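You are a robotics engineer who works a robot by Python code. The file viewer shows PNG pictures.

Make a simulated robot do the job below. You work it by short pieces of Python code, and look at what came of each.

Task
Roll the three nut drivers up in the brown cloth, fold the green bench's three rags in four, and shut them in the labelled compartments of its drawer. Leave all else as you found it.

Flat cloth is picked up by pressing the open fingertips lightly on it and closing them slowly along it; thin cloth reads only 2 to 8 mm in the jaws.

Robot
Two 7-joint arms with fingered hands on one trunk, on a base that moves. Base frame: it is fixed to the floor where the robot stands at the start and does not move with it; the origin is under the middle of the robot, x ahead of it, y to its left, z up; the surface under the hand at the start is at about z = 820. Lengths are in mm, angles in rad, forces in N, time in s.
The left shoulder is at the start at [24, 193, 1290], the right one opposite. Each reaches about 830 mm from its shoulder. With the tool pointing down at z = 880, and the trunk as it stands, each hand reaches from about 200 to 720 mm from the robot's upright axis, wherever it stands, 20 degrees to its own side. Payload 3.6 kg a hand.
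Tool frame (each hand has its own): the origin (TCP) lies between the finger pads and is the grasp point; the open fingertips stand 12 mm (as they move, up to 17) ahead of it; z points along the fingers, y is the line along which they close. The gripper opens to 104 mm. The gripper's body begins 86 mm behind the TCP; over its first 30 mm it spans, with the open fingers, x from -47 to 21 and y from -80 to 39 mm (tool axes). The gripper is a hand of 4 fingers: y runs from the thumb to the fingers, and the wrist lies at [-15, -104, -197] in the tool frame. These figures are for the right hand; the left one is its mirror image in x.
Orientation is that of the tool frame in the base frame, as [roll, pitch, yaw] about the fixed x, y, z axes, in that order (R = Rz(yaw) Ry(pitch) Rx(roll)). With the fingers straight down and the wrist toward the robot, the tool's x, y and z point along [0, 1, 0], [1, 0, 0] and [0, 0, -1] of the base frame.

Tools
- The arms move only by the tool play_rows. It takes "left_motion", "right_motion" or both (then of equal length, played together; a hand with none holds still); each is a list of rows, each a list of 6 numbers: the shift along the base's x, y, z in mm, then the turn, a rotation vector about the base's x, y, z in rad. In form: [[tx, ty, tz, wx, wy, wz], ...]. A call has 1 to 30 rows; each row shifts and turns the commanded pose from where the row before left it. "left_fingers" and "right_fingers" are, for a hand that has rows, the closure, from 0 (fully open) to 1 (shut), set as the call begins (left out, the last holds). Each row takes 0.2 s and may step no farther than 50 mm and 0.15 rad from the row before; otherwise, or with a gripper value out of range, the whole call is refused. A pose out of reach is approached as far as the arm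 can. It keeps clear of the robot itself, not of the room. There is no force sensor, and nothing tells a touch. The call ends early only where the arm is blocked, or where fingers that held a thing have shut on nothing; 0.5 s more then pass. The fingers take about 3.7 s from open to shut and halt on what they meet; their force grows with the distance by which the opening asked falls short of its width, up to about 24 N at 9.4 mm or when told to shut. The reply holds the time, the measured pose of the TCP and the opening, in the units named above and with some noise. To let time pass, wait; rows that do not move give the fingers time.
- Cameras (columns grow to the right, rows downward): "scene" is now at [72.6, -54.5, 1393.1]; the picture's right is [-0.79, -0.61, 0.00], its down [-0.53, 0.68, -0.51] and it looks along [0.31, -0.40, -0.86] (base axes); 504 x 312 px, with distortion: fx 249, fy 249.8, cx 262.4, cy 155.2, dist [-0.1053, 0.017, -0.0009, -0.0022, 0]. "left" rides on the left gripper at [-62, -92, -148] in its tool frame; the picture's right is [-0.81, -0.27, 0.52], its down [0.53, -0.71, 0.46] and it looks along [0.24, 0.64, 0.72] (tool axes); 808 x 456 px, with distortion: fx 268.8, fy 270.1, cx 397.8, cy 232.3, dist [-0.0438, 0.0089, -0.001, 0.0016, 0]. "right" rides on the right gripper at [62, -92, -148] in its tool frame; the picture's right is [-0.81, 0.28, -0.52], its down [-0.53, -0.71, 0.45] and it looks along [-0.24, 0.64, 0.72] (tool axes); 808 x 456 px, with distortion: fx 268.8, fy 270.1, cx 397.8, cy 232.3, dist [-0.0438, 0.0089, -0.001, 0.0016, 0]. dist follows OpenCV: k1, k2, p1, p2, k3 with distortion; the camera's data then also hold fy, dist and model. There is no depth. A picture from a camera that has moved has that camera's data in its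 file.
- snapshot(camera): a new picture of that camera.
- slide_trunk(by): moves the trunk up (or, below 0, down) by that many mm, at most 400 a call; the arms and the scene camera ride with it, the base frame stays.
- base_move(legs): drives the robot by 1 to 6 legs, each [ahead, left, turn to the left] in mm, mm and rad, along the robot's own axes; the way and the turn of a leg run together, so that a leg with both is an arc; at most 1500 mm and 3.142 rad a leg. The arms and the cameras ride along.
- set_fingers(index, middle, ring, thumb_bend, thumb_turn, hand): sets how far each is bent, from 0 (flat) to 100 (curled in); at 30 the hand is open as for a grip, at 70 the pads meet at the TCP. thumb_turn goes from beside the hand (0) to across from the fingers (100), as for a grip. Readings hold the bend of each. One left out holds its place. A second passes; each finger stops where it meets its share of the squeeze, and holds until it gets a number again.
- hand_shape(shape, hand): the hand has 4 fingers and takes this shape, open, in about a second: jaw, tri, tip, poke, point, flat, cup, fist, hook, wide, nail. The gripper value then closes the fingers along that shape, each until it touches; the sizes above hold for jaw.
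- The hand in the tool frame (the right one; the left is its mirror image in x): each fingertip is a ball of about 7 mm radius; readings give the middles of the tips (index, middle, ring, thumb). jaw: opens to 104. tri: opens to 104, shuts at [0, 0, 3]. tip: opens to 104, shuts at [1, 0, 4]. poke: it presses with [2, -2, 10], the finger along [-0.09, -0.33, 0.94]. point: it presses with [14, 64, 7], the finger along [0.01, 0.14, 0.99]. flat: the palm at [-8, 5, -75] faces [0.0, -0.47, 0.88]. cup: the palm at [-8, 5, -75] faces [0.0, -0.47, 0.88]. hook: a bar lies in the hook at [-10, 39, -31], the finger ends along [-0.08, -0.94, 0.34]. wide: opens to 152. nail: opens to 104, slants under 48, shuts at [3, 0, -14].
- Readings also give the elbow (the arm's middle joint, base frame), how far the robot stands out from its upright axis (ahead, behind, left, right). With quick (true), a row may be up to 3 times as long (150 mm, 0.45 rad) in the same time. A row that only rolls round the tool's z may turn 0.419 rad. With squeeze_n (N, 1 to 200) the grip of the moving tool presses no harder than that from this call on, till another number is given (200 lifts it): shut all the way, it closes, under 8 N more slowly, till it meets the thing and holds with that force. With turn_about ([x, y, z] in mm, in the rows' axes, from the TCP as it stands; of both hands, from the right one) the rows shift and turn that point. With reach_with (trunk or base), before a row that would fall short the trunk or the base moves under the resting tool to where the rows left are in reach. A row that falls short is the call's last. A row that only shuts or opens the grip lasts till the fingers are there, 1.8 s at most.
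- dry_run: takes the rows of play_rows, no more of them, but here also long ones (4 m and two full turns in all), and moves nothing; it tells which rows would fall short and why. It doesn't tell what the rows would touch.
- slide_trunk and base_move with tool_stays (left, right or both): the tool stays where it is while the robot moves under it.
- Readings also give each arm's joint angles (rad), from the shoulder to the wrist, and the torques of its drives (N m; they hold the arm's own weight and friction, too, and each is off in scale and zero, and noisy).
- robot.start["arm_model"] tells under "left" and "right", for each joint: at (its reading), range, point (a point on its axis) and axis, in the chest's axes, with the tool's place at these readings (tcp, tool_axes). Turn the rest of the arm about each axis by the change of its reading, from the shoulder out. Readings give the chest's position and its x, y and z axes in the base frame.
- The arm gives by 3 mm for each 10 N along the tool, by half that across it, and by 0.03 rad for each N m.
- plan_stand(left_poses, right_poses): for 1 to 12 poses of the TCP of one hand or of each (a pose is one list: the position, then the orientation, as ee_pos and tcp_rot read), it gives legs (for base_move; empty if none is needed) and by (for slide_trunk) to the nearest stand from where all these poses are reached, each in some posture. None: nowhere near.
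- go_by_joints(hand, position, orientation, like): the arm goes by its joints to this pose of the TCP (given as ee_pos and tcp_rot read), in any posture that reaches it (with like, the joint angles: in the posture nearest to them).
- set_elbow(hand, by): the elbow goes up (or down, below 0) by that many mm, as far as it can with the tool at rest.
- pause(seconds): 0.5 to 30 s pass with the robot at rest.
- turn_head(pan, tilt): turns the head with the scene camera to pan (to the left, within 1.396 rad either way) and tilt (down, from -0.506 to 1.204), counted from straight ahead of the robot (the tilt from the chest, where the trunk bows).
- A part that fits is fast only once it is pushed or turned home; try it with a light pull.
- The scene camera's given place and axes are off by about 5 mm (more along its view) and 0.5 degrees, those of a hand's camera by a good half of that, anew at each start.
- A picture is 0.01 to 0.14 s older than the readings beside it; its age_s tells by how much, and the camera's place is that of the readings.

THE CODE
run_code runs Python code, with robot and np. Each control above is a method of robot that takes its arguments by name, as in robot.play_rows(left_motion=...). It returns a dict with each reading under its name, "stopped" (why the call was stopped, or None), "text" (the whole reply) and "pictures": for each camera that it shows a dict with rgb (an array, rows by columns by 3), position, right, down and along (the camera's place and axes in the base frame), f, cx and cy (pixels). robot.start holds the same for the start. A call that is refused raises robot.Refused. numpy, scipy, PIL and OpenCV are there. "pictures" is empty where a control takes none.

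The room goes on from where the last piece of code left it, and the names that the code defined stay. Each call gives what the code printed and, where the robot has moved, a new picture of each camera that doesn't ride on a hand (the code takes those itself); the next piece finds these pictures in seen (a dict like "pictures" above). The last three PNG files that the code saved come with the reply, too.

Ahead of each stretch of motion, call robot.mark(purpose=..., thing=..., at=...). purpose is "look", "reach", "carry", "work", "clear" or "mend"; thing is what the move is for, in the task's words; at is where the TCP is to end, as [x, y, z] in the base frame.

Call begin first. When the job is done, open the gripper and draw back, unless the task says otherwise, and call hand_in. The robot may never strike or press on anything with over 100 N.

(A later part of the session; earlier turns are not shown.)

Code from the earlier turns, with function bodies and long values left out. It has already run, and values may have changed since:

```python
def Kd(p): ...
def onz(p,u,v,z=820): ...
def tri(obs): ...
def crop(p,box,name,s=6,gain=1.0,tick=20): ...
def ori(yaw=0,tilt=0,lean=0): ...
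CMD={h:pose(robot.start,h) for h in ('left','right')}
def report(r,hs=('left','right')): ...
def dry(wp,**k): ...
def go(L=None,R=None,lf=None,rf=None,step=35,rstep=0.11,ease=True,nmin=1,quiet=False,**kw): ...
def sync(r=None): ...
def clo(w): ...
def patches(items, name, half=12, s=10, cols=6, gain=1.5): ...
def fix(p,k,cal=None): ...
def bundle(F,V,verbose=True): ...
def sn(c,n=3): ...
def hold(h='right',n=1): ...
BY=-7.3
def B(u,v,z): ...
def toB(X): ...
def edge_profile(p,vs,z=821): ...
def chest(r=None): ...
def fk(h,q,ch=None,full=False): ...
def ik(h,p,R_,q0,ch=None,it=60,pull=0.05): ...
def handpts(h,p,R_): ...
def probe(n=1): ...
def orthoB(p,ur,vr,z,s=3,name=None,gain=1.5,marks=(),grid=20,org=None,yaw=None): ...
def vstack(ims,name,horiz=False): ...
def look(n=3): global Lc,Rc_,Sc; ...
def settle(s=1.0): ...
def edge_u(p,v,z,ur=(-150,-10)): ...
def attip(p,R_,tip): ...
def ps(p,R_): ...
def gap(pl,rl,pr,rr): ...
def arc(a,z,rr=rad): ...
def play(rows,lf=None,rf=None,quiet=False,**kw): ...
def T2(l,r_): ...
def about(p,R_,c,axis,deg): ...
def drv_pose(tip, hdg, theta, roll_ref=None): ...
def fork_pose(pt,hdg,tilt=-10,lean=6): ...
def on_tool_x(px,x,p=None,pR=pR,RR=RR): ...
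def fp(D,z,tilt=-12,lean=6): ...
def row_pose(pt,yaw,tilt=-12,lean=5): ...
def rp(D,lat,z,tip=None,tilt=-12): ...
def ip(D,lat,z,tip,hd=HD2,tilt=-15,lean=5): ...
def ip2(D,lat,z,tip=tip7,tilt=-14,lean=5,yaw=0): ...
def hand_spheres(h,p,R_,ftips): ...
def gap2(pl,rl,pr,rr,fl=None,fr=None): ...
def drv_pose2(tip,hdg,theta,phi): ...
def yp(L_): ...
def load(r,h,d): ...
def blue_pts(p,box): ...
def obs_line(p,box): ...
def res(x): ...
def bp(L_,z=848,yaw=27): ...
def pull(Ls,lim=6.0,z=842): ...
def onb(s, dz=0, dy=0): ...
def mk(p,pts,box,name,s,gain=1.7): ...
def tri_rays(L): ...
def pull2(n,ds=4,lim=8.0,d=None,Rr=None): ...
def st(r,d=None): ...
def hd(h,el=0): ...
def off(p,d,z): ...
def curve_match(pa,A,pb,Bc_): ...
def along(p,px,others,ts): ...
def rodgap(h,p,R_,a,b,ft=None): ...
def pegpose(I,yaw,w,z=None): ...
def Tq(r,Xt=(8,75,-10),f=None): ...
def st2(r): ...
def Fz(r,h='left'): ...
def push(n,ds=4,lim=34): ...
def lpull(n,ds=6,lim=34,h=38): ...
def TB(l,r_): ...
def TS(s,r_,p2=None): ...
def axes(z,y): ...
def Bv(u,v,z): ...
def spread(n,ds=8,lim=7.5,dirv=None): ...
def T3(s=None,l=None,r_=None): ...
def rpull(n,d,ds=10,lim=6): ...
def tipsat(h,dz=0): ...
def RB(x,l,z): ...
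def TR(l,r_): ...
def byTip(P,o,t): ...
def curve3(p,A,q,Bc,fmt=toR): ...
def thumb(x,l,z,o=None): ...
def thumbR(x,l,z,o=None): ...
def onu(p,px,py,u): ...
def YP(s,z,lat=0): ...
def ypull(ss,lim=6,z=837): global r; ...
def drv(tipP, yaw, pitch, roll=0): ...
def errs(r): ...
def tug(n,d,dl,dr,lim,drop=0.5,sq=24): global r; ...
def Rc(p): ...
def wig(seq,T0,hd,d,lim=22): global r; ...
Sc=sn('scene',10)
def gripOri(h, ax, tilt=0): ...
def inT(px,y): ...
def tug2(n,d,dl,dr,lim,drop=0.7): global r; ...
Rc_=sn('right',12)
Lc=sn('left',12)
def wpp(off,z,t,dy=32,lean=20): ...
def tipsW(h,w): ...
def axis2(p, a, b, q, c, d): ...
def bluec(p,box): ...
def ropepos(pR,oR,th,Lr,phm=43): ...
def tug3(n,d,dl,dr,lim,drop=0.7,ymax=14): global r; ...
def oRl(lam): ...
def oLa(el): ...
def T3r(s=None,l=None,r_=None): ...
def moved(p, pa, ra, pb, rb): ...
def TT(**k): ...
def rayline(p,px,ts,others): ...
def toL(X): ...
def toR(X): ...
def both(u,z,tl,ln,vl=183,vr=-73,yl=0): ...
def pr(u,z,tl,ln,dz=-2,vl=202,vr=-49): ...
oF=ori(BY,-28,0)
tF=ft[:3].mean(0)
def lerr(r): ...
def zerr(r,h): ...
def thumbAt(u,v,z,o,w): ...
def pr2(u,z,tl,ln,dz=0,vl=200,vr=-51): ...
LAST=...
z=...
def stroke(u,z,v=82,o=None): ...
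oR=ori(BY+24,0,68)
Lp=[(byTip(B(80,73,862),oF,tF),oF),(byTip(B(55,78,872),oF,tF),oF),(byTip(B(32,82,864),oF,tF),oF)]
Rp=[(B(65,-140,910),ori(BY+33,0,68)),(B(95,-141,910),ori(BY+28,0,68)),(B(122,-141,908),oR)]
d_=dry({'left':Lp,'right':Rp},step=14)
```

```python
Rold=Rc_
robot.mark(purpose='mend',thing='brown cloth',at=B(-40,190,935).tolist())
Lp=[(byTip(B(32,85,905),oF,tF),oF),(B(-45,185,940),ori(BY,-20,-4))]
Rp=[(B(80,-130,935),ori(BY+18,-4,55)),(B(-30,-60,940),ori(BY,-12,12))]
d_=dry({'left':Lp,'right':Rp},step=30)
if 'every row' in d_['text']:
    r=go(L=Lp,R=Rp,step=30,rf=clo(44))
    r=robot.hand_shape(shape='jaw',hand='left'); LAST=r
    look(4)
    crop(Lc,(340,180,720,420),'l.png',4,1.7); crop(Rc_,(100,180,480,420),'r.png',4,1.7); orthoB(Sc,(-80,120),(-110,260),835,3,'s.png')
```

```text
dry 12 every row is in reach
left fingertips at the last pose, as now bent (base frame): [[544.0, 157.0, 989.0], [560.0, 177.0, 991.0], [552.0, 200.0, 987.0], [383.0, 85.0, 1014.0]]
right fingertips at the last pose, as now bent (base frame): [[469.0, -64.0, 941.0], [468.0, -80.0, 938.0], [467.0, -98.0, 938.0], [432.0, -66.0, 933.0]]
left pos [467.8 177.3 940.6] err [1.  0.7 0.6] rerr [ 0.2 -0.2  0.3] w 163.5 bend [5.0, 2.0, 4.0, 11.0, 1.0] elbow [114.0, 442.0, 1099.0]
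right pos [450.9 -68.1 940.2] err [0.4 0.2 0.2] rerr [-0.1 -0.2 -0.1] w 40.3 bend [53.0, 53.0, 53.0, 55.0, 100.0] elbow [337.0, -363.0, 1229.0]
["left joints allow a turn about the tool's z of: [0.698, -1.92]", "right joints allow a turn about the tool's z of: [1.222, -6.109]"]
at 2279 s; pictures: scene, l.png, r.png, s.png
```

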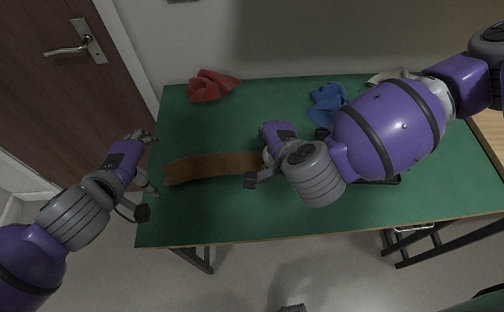

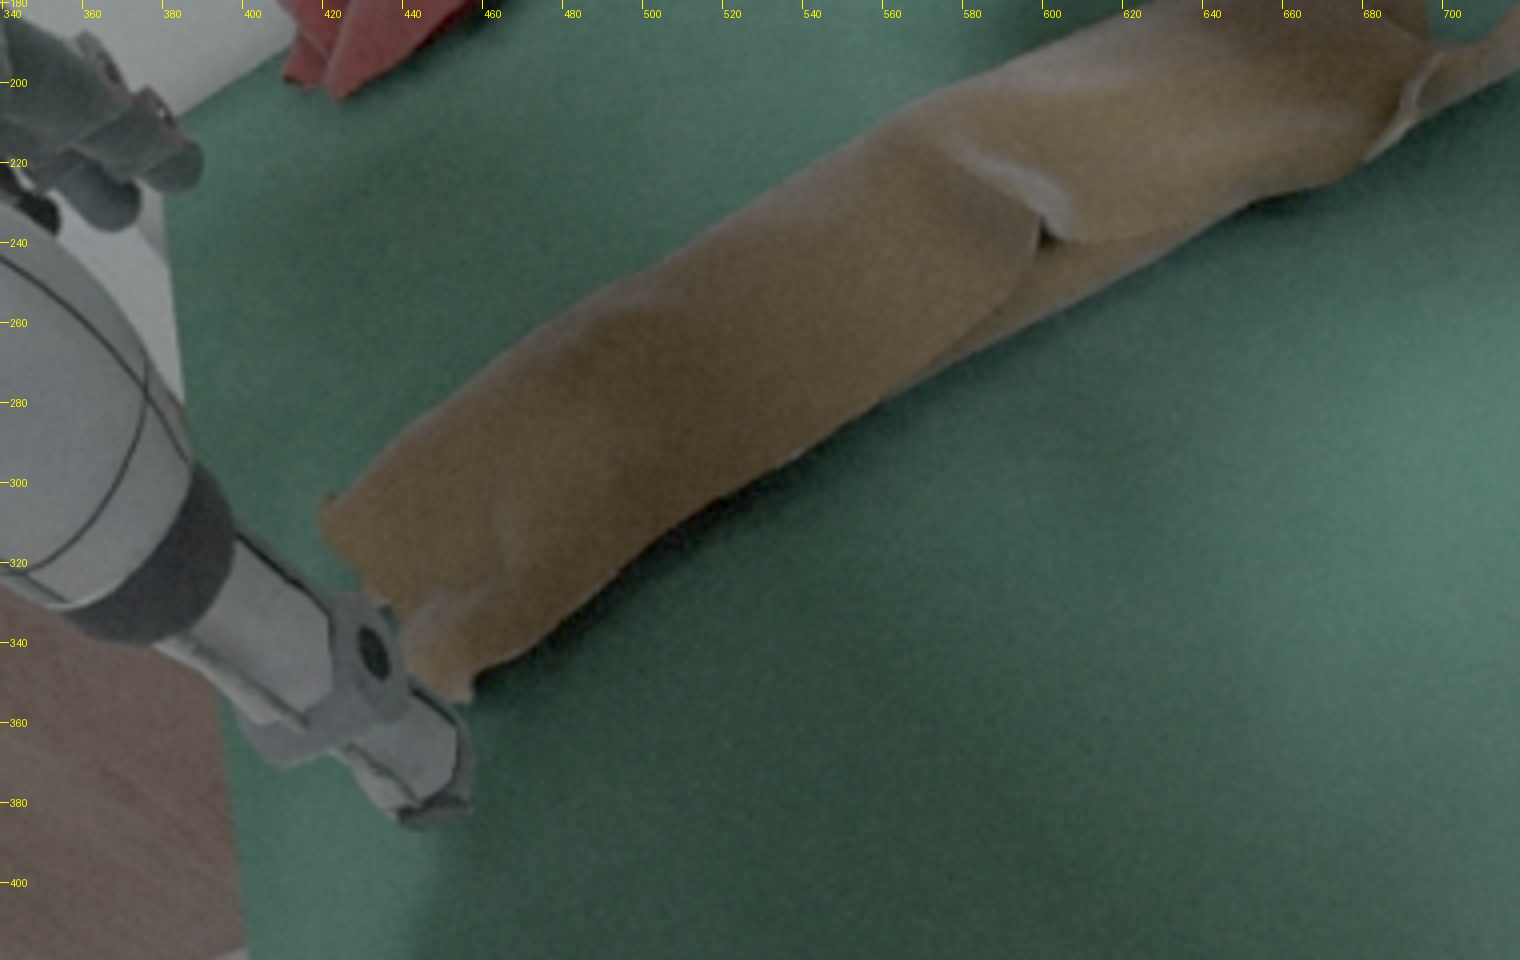

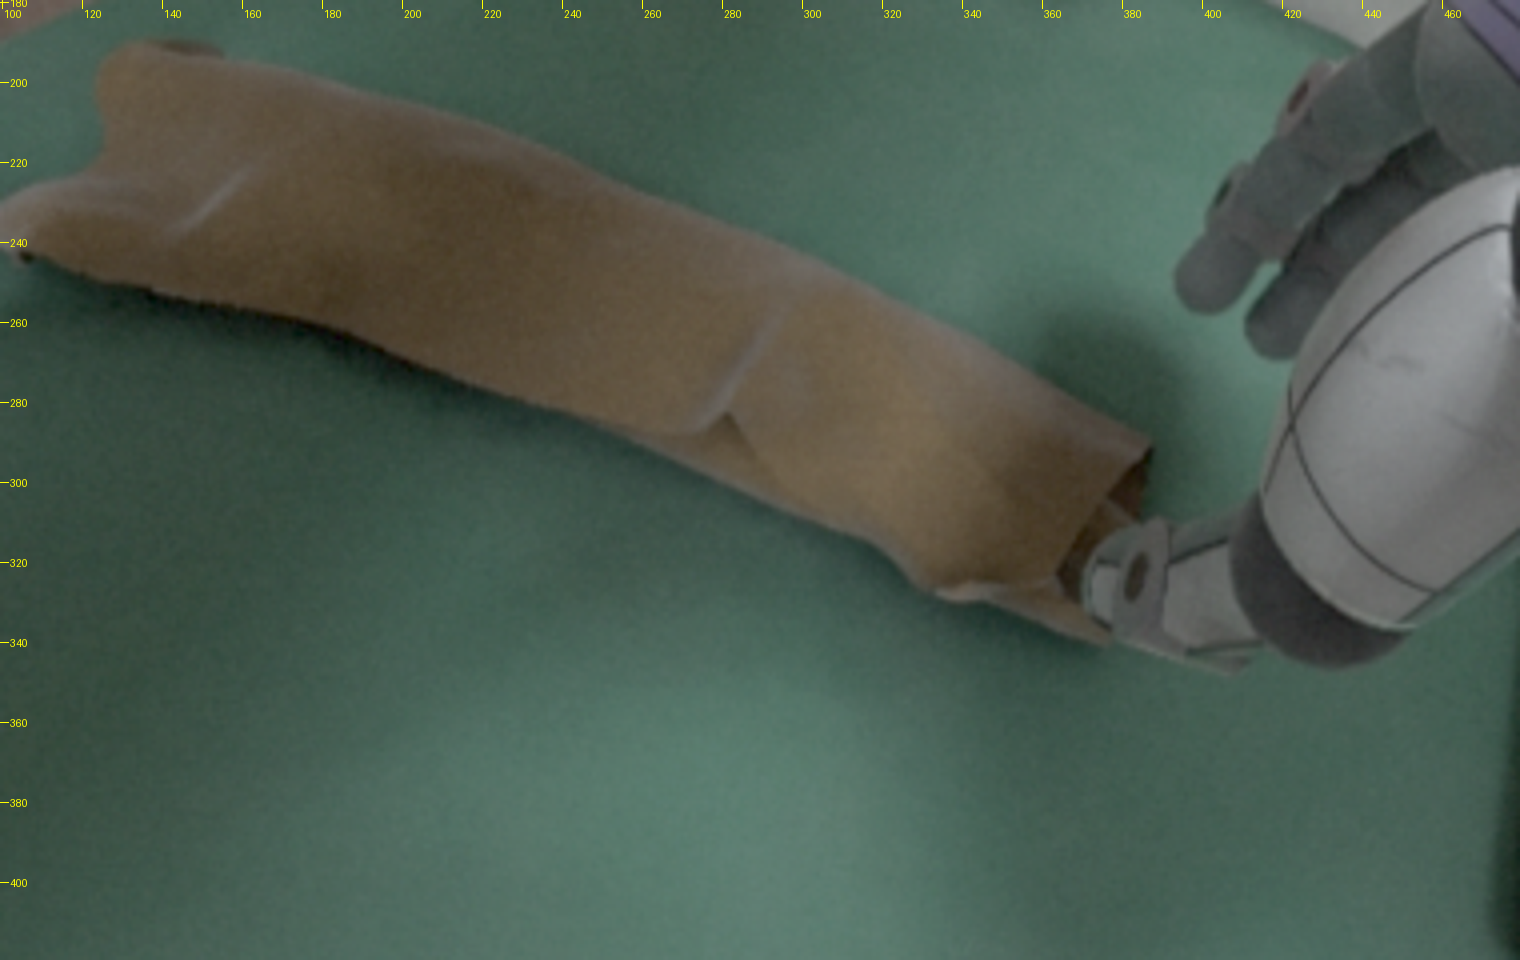

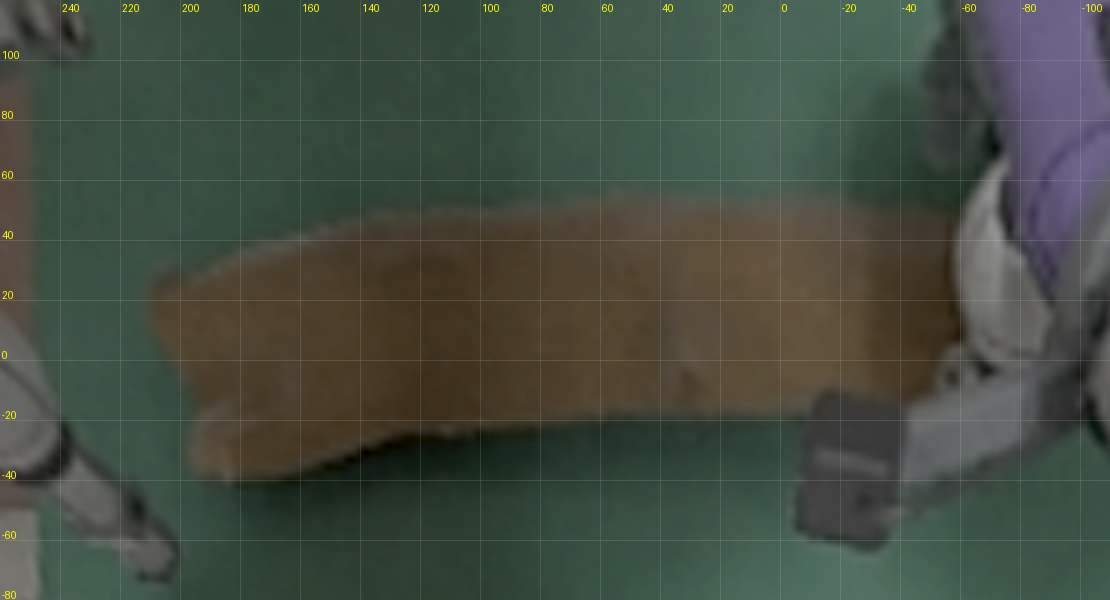

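```python
def t2(*o):
    X,e=tri([(p,q[0],q[1]) for p,q in o]); return toB(X).round(),np.round(e,1)
print('R tip',t2((Rc_,(345,328)),(Rold,(277,419))),t2((Rc_,(334,328)),(Rold,(277,419))),t2((Lc,(698,193)),(Rold,(277,419))))
print('R base',t2((Rc_,(364,324)),(Rold,(296,418))))
print('peak',t2((Rc_,(281,282)),(Lc,(600,233))))
print('L tip',t2((Rc_,(104,244)),(Lc,(457,353))))
print('L ridge',t2((Rc_,(115,226)),(Lc,(445,335))))
crop(Rc_,(60,190,200,280),'r.png',8,2); crop(Lc,(640,150,760,240),'l.png',8,2); crop(Rc_,(290,280,400,360),'s.png',8,2)
```

```text
R tip (array([-26., -41., 853.]), array([1.2, 1.2])) (array([-28., -33., 848.]), array([0.1, 0.1])) (array([-23., -43., 856.]), array([0.4, 0.4]))
R base (array([-12., -57., 849.]), array([0.7, 0.7]))
peak (array([-13.,  28., 856.]), array([0.3, 0.3]))
L tip (array([-34., 187., 826.]), array([1.1, 1.1]))
L ridge (array([-18., 190., 835.]), array([0.4, 0.4]))
at 2279 s; pictures: r.png, l.png, s.png
```

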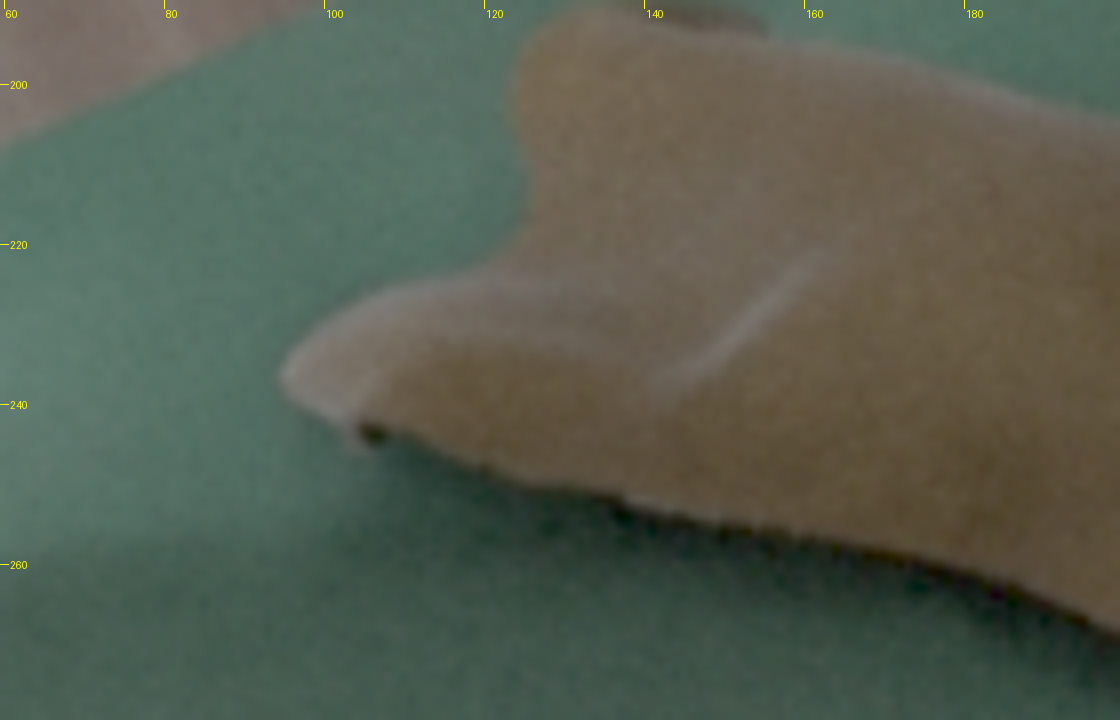

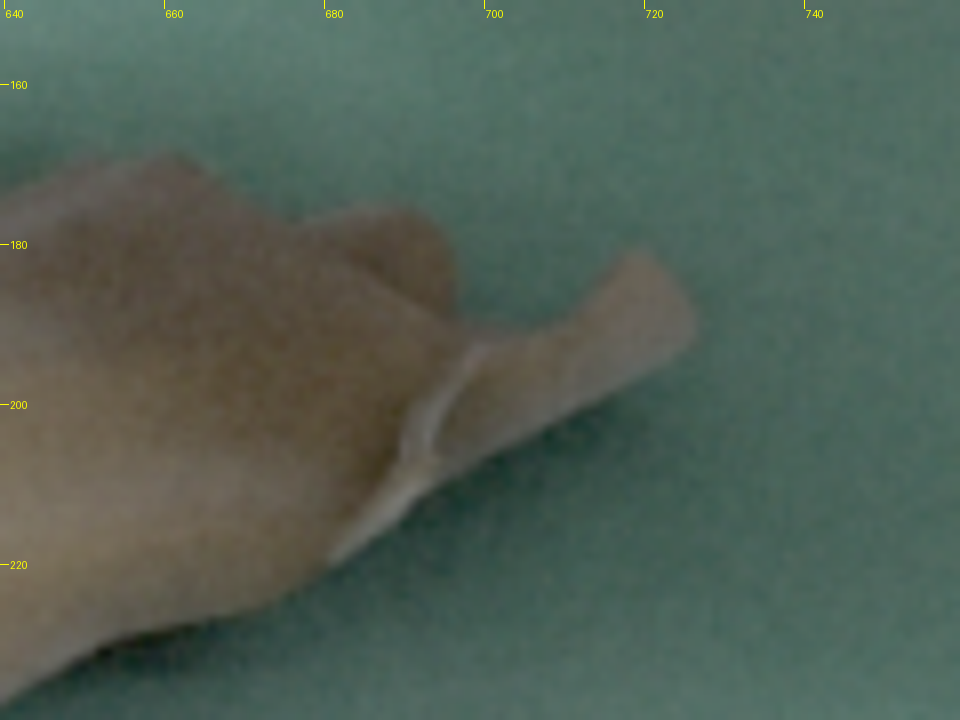

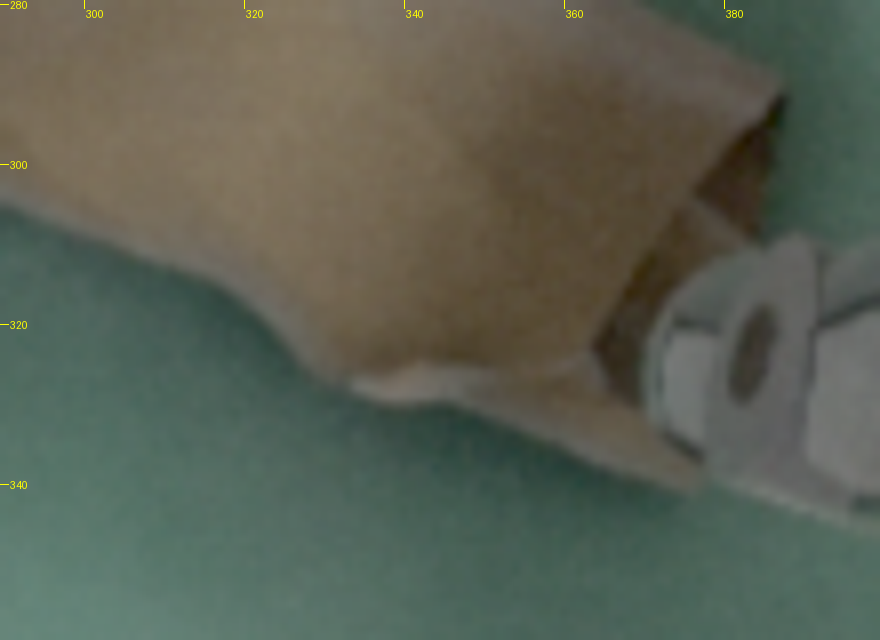

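```python
oL=ori(BY-5,-11,0); oR=ori(BY+30,-24,0)
aL=thumbAt(-50,184,827.5,oL,30); print(toB(aL[0]))
aR=(B(-21,-44,856),oR)
Lp=[(aL[0]+[0,0,35],oL),aL]; Rp=[(aR[0]+[-6,-3,32],oR),aR]
d_=dry({'left':Lp,'right':Rp},step=[25,10]); print(gap2(*aL,*aR))
if 'every row' in d_['text']:
    robot.mark(purpose='reach',thing='brown cloth',at=aL[0].tolist())
    r=go(L=Lp[:1],R=Rp[:1],step=10,lf=clo(30),rf=clo(32),nmin=12)
    r=go(L=Lp[1:],R=Rp[1:],step=8)
    look(4)
    crop(Lc,(340,200,520,340),'l.png',6,1.9); crop(Rc_,(290,200,470,340),'r.png',6,1.9)
    print([np.round(toB(t)) for t in tipsat('left')],[np.round(toB(t)) for t in tipsat('right')])
```

```text
[-27.65231185 182.04483063 834.20359211]
dry 10 every row is in reach
left fingertips at the last pose, as now bent (base frame): [[540.0, 154.0, 843.0], [545.0, 170.0, 843.0], [552.0, 186.0, 847.0], [423.0, 176.0, 821.0]]
right fingertips at the last pose, as now bent (base frame): [[485.0, -37.0, 864.0], [492.0, -53.0, 864.0], [498.0, -68.0, 868.0], [438.0, -63.0, 841.0]]
(np.float64(150.9), 28, 28)
left pos [484.3 170.8 869.5] err [ 0.7 -0.7  0.3] rerr [-0.1  0.  -0. ] w 28.8 bend [58.0, 58.0, 58.0, 59.0, 100.0] elbow [146.0, 417.0, 1079.0]
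right pos [455.9 -55.6 887.9] err [ 0.4  1.  -0.1] rerr [-0.2  0.1 -0.1] w 31.6 bend [58.0, 58.0, 58.0, 58.0, 100.0] elbow [304.0, -383.0, 1178.0]
["left joints allow a turn about the tool's z of: [0.698, -2.443]", "right joints allow a turn about the tool's z of: [1.745, -5.411]"]
left pos [483.7 171.1 837.2] err [ 0.1 -0.4  3. ] rerr [-0.2  0.1 -0.1] w 29.4 bend [58.0, 58.0, 58.0, 59.0, 100.0] elbow [143.0, 410.0, 1069.0]
right pos [461.3 -52.6 856. ] err [-0.2  1.   0. ] rerr [-0.1  0.2  0. ] w 31.6 bend [58.0, 58.0, 58.0, 58.0, 100.0] elbow [303.0, -372.0, 1158.0]
["left joints allow a turn about the tool's z of: [0.698, -2.793]", "right joints allow a turn about the tool's z of: [2.094, -5.411]"]
[array([ -7., 174., 835.]), array([ -5., 191., 834.]), array([ -3., 207., 838.]), array([-50., 184., 828.])] [array([ -4., -28., 861.]), array([  5., -41., 862.]), array([ 12., -58., 865.]), array([-39., -54., 844.])]
at 2283 s; pictures: scene, l.png, r.png
```

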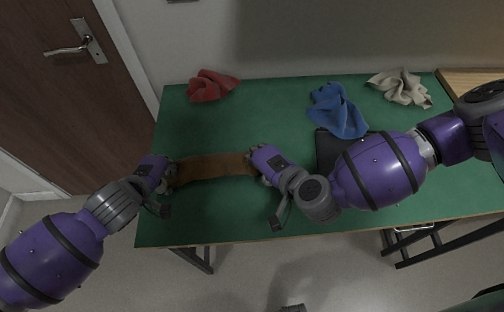

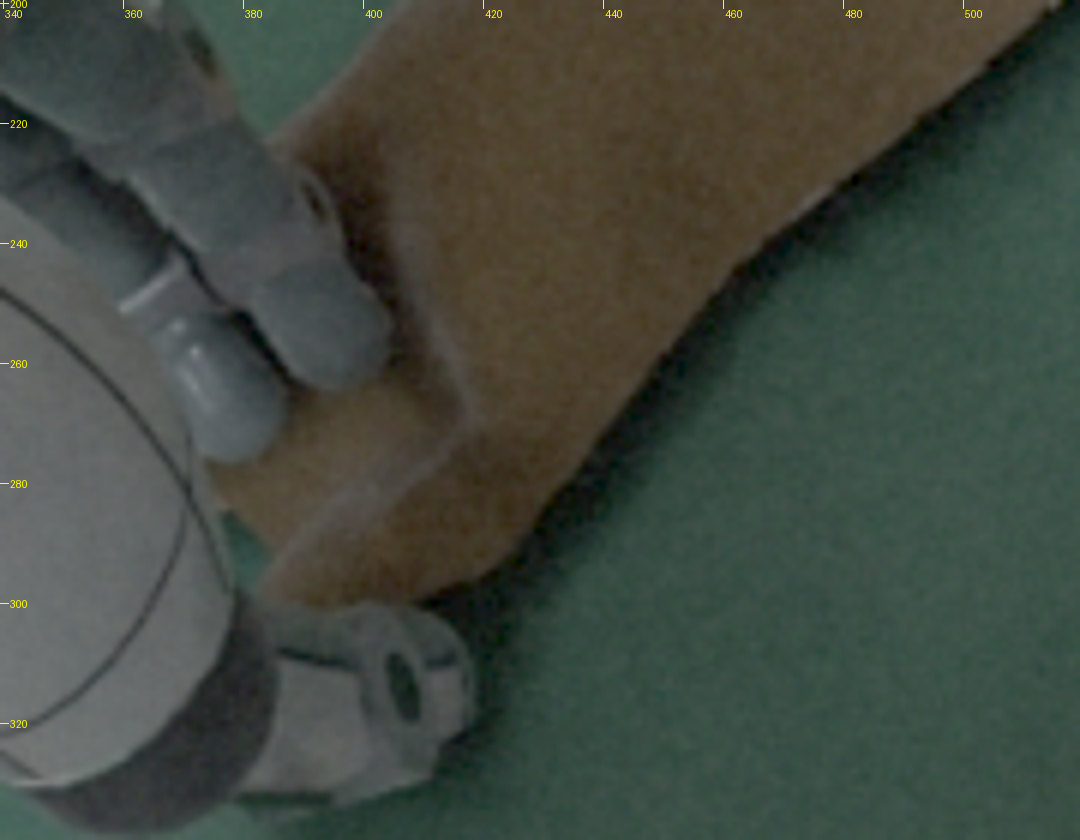

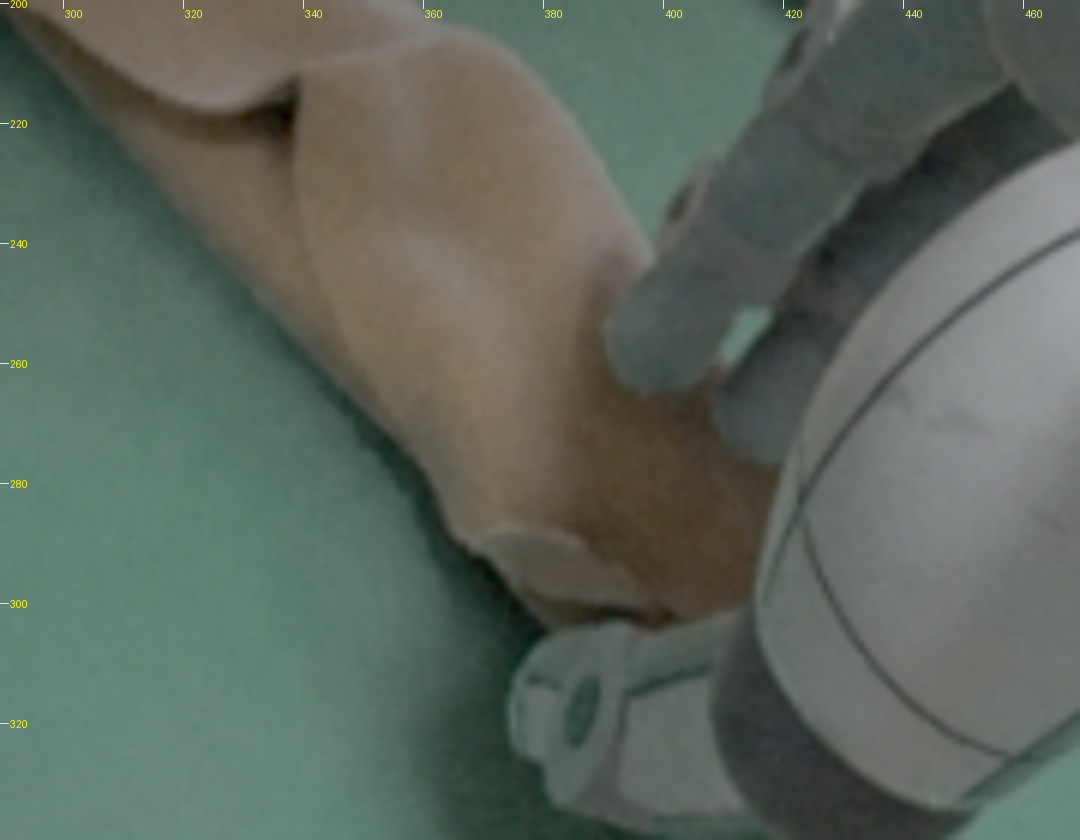

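```python
oL=ori(BY-5,-13,0)
aL=thumbAt(-45,184,827.5,oL,12); print(toB(aL[0]))
aR=(B(-23,-45,854),oR)
robot.mark(purpose='reach',thing='brown cloth',at=aL[0].tolist())
r=go(L=[aL],R=[aR],step=2,nmin=7,lf=clo(12),rf=clo(12),squeeze_n=7)
look(4)
crop(Lc,(340,200,520,340),'l.png',6,1.9); crop(Rc_,(290,200,470,340),'r.png',6,1.9)
```

```text
[-31.63494783 182.83070945 832.95785123]
left pos [480.3 172.7 833.9] err [ 0.5 -0.1  0.9] rerr [-0.3 -0.  -0.2] w 10.1 bend [68.0, 70.0, 70.0, 66.0, 100.0] elbow [133.0, 410.0, 1067.0]
right pos [459.8 -53.8 854.5] err [0.4 0.5 0.5] rerr [-0.1  0.1  0. ] w 12.9 bend [66.0, 65.0, 65.0, 65.0, 100.0] elbow [302.0, -373.0, 1157.0]
["left joints allow a turn about the tool's z of: [0.698, -2.793]", "right joints allow a turn about the tool's z of: [2.094, -5.411]"]
at 2285 s; pictures: scene, l.png, r.png
```

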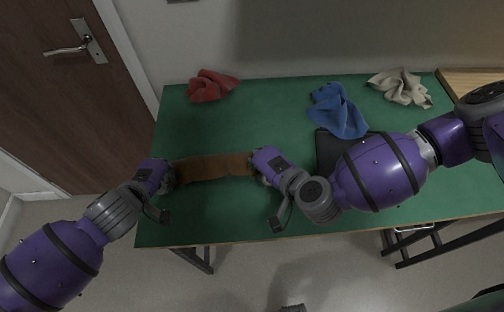

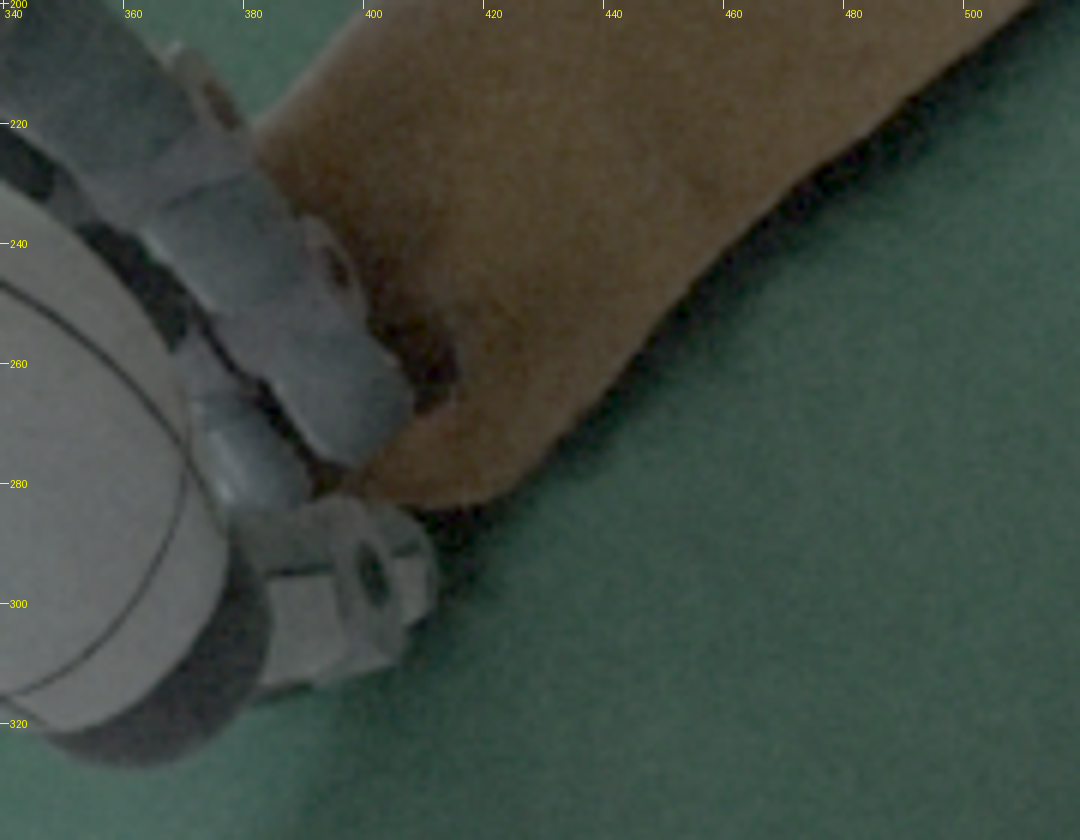

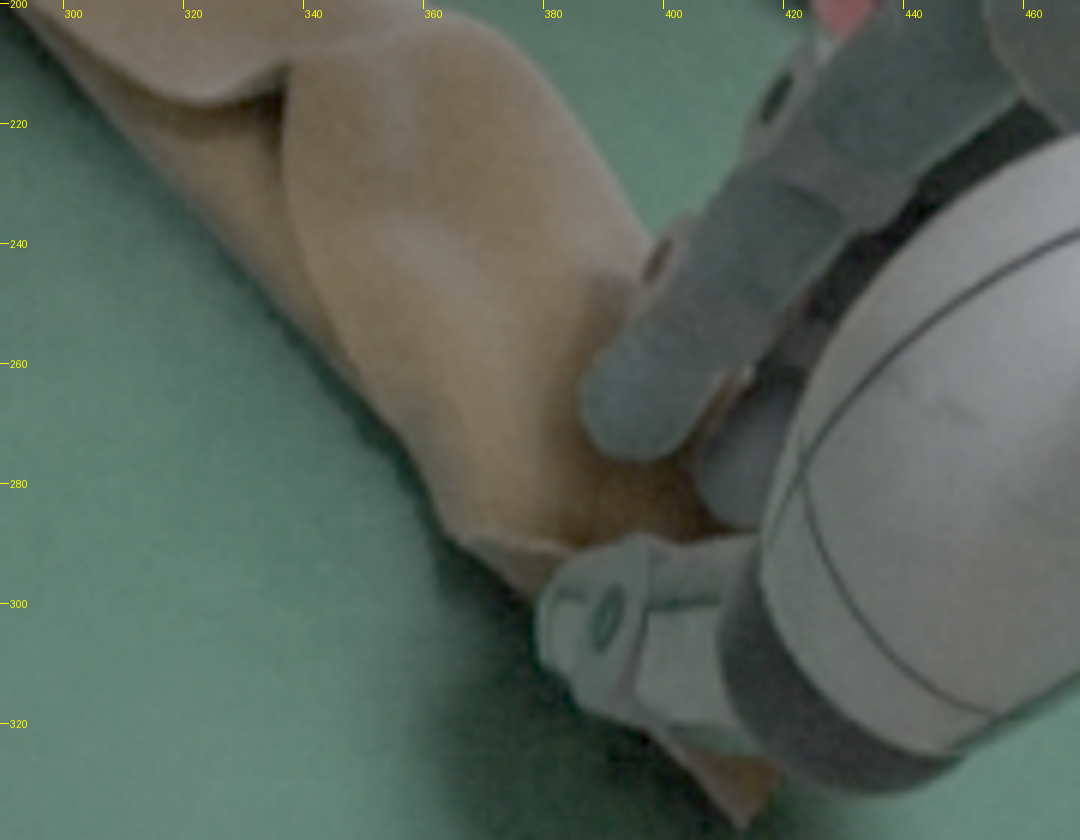

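```python
robot.mark(purpose='mend',thing='brown cloth',at=B(-22,186,872).tolist())
r=go(L=[(CMD['left'][0]+[-1,0,0],oL)],R=[(B(-24,-45,853),oR)],nmin=6,lf=1,rf=1,squeeze_n=18)
r=go(L=[(B(-22,188,872),ori(BY-3,-14,-5))],R=[(B(-14,-47,880),ori(BY+20,-20,5))],step=7)
look(4)
crop(Lc,(340,130,740,360),'l.png',3,1.9); crop(Rc_,(70,130,470,360),'r.png',3,1.9)
```

```text
left pos [479.4 172.6 834.1] err [ 0.6 -0.2  1.1] rerr [-0.3 -0.  -0.2] w 2.5 bend [69.0, 71.0, 71.0, 69.0, 100.0] elbow [132.0, 411.0, 1067.0]
right pos [458.7 -53.8 853.4] err [0.3 0.4 0.4] rerr [-0.1  0.2  0. ] w 0.0 bend [70.0, 71.0, 71.0, 70.0, 100.0] elbow [302.0, -373.0, 1156.0]
["left joints allow a turn about the tool's z of: [0.698, -2.793]", "right joints allow a turn about the tool's z of: [2.094, -5.411]"]
left pos [490.3 176.7 872.2] err [0.3 0.  0.2] rerr [ 0.   0.1 -0.2] w 1.1 bend [68.0, 71.0, 71.0, 70.0, 100.0] elbow [138.0, 426.0, 1086.1]
right pos [468.6 -56.6 880.6] err [0.6 0.8 0.6] rerr [-0.1 -0.2  0.1] w 0.0 bend [70.0, 71.0, 71.0, 70.0, 100.0] elbow [306.0, -376.0, 1171.0]
["left joints allow a turn about the tool's z of: [0.698, -2.443]", "right joints allow a turn about the tool's z of: [1.745, -5.585]"]
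at 2291 s; pictures: scene, l.png, r.png
```

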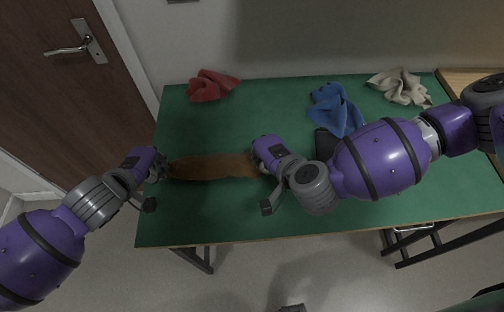

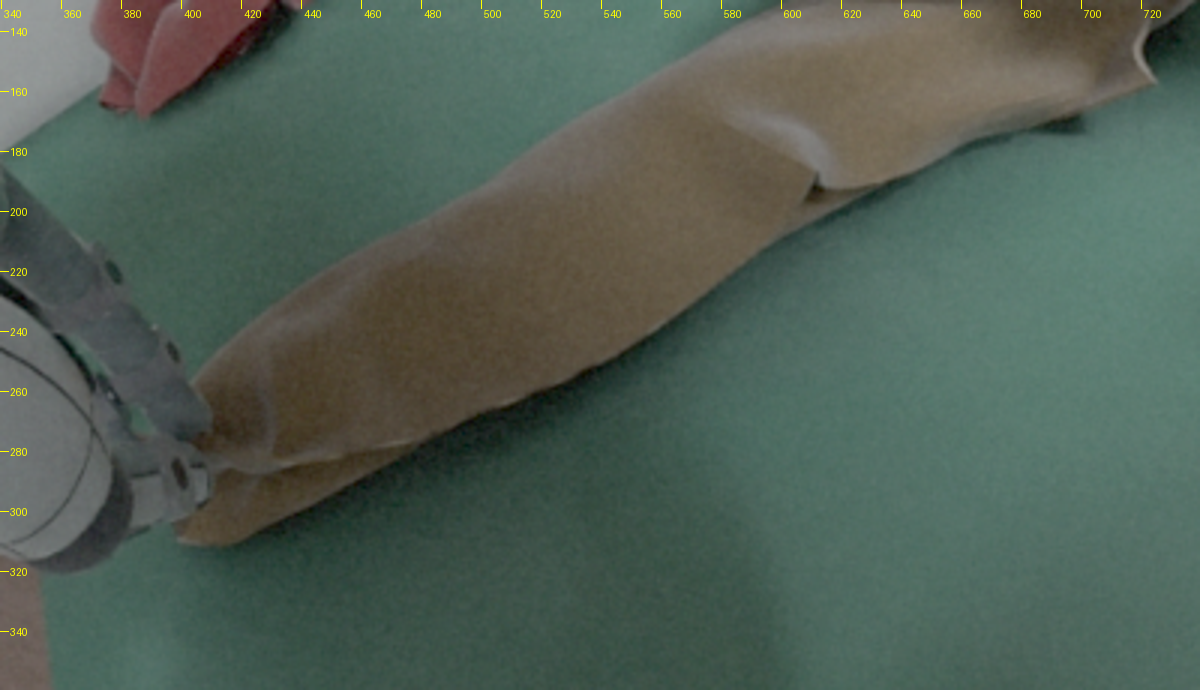

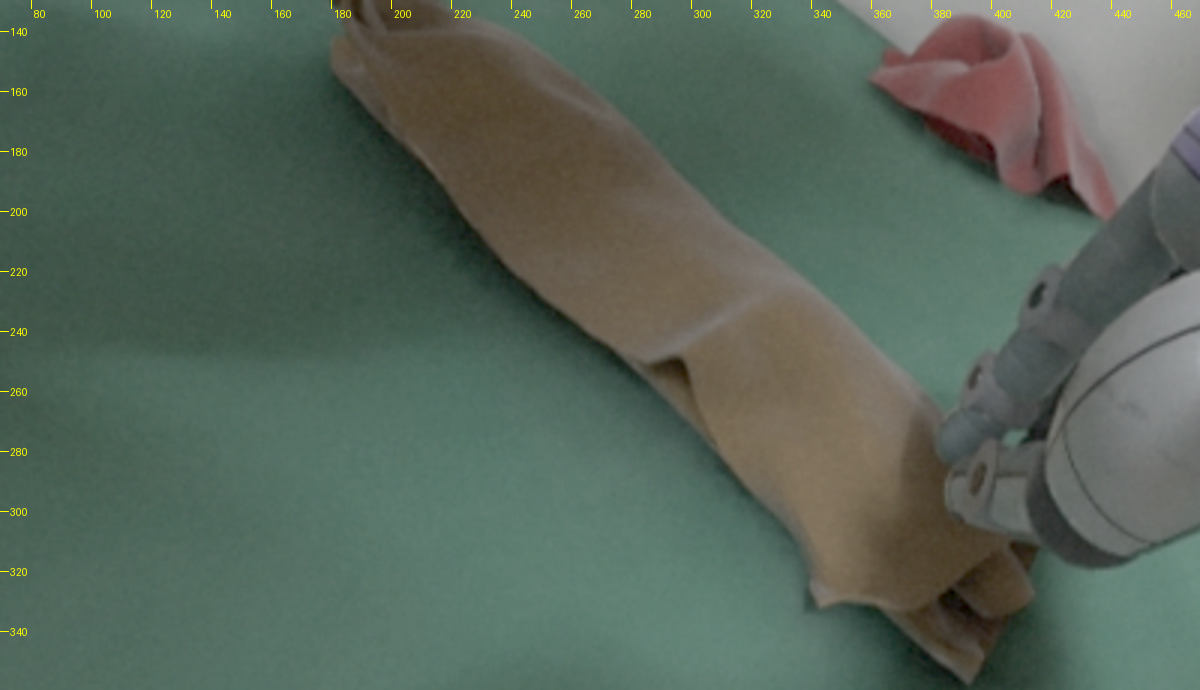

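```python
robot.mark(purpose='mend',thing='brown cloth',at=B(22,192,902).tolist())
r=go(L=[(B(-2,190,892),ori(BY,-10,-8)),(B(25,192,902),ori(BY,-4,-12))],R=[(B(-18,-47,888),ori(BY+14,-20,5)),(B(-22,-47,895),ori(BY+8,-20,5))],step=8,rf=clo(34))
look(4)
crop(Lc,(340,130,760,400),'l.png',3,1.9); crop(Rc_,(70,130,470,400),'r.png',3,1.9)
```

```text
left pos [537.7 175.4 902.3] err [0.6 0.7 0.3] rerr [-0.1 -0.1 -0.2] w 1.1 bend [68.0, 71.0, 71.0, 70.0, 100.0] elbow [196.0, 418.0, 1101.0]
right pos [460.2 -56.2 895.6] err [0.1 0.2 0.6] rerr [-0.1 -0.2 -0.1] w 34.2 bend [57.0, 57.0, 57.0, 57.0, 100.0] elbow [313.0, -356.0, 1154.0]
["left joints allow a turn about the tool's z of: [3.142, -2.618]", "right joints allow a turn about the tool's z of: [1.222, -5.934]"]
at 2295 s; pictures: scene, l.png, r.png
```

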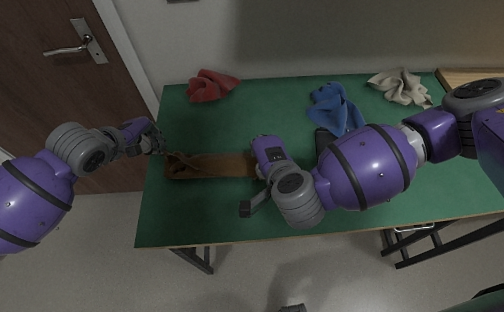

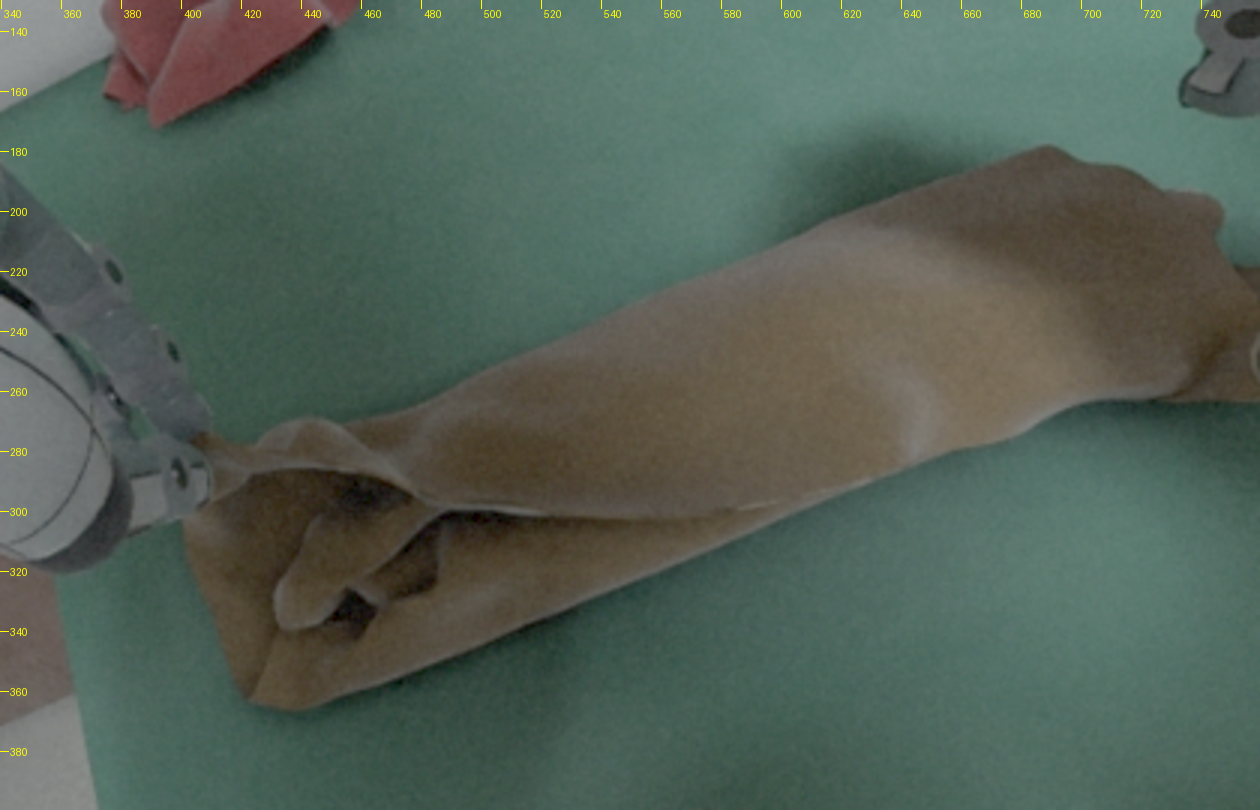

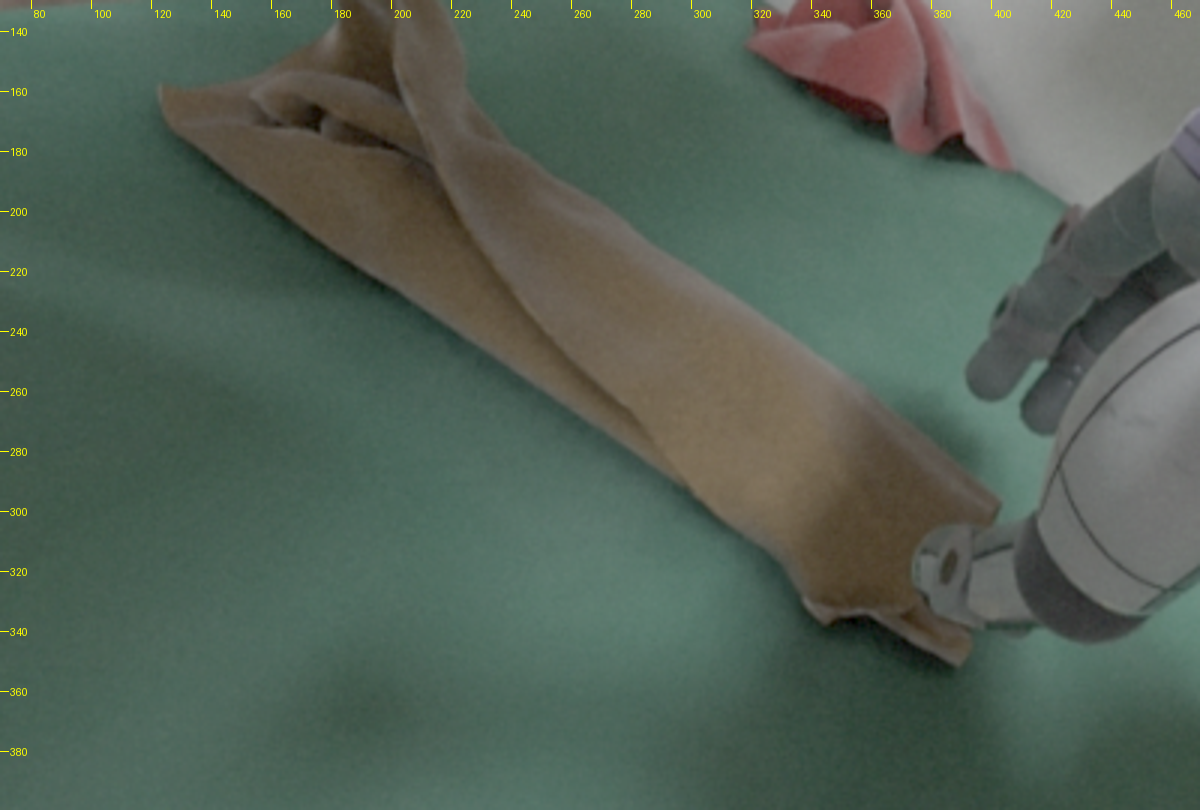

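```python
crop(Lc,(680,180,808,300),'l.png',8,2); crop(Rc_,(290,280,410,370),'r.png',9,2)
print(t2((Rc_,(346,337)),(Lc,(770,250))))
```

```text
(array([-37., -39., 841.]), array([3.3, 3.3]))
at 2295 s; pictures: l.png, r.png
```

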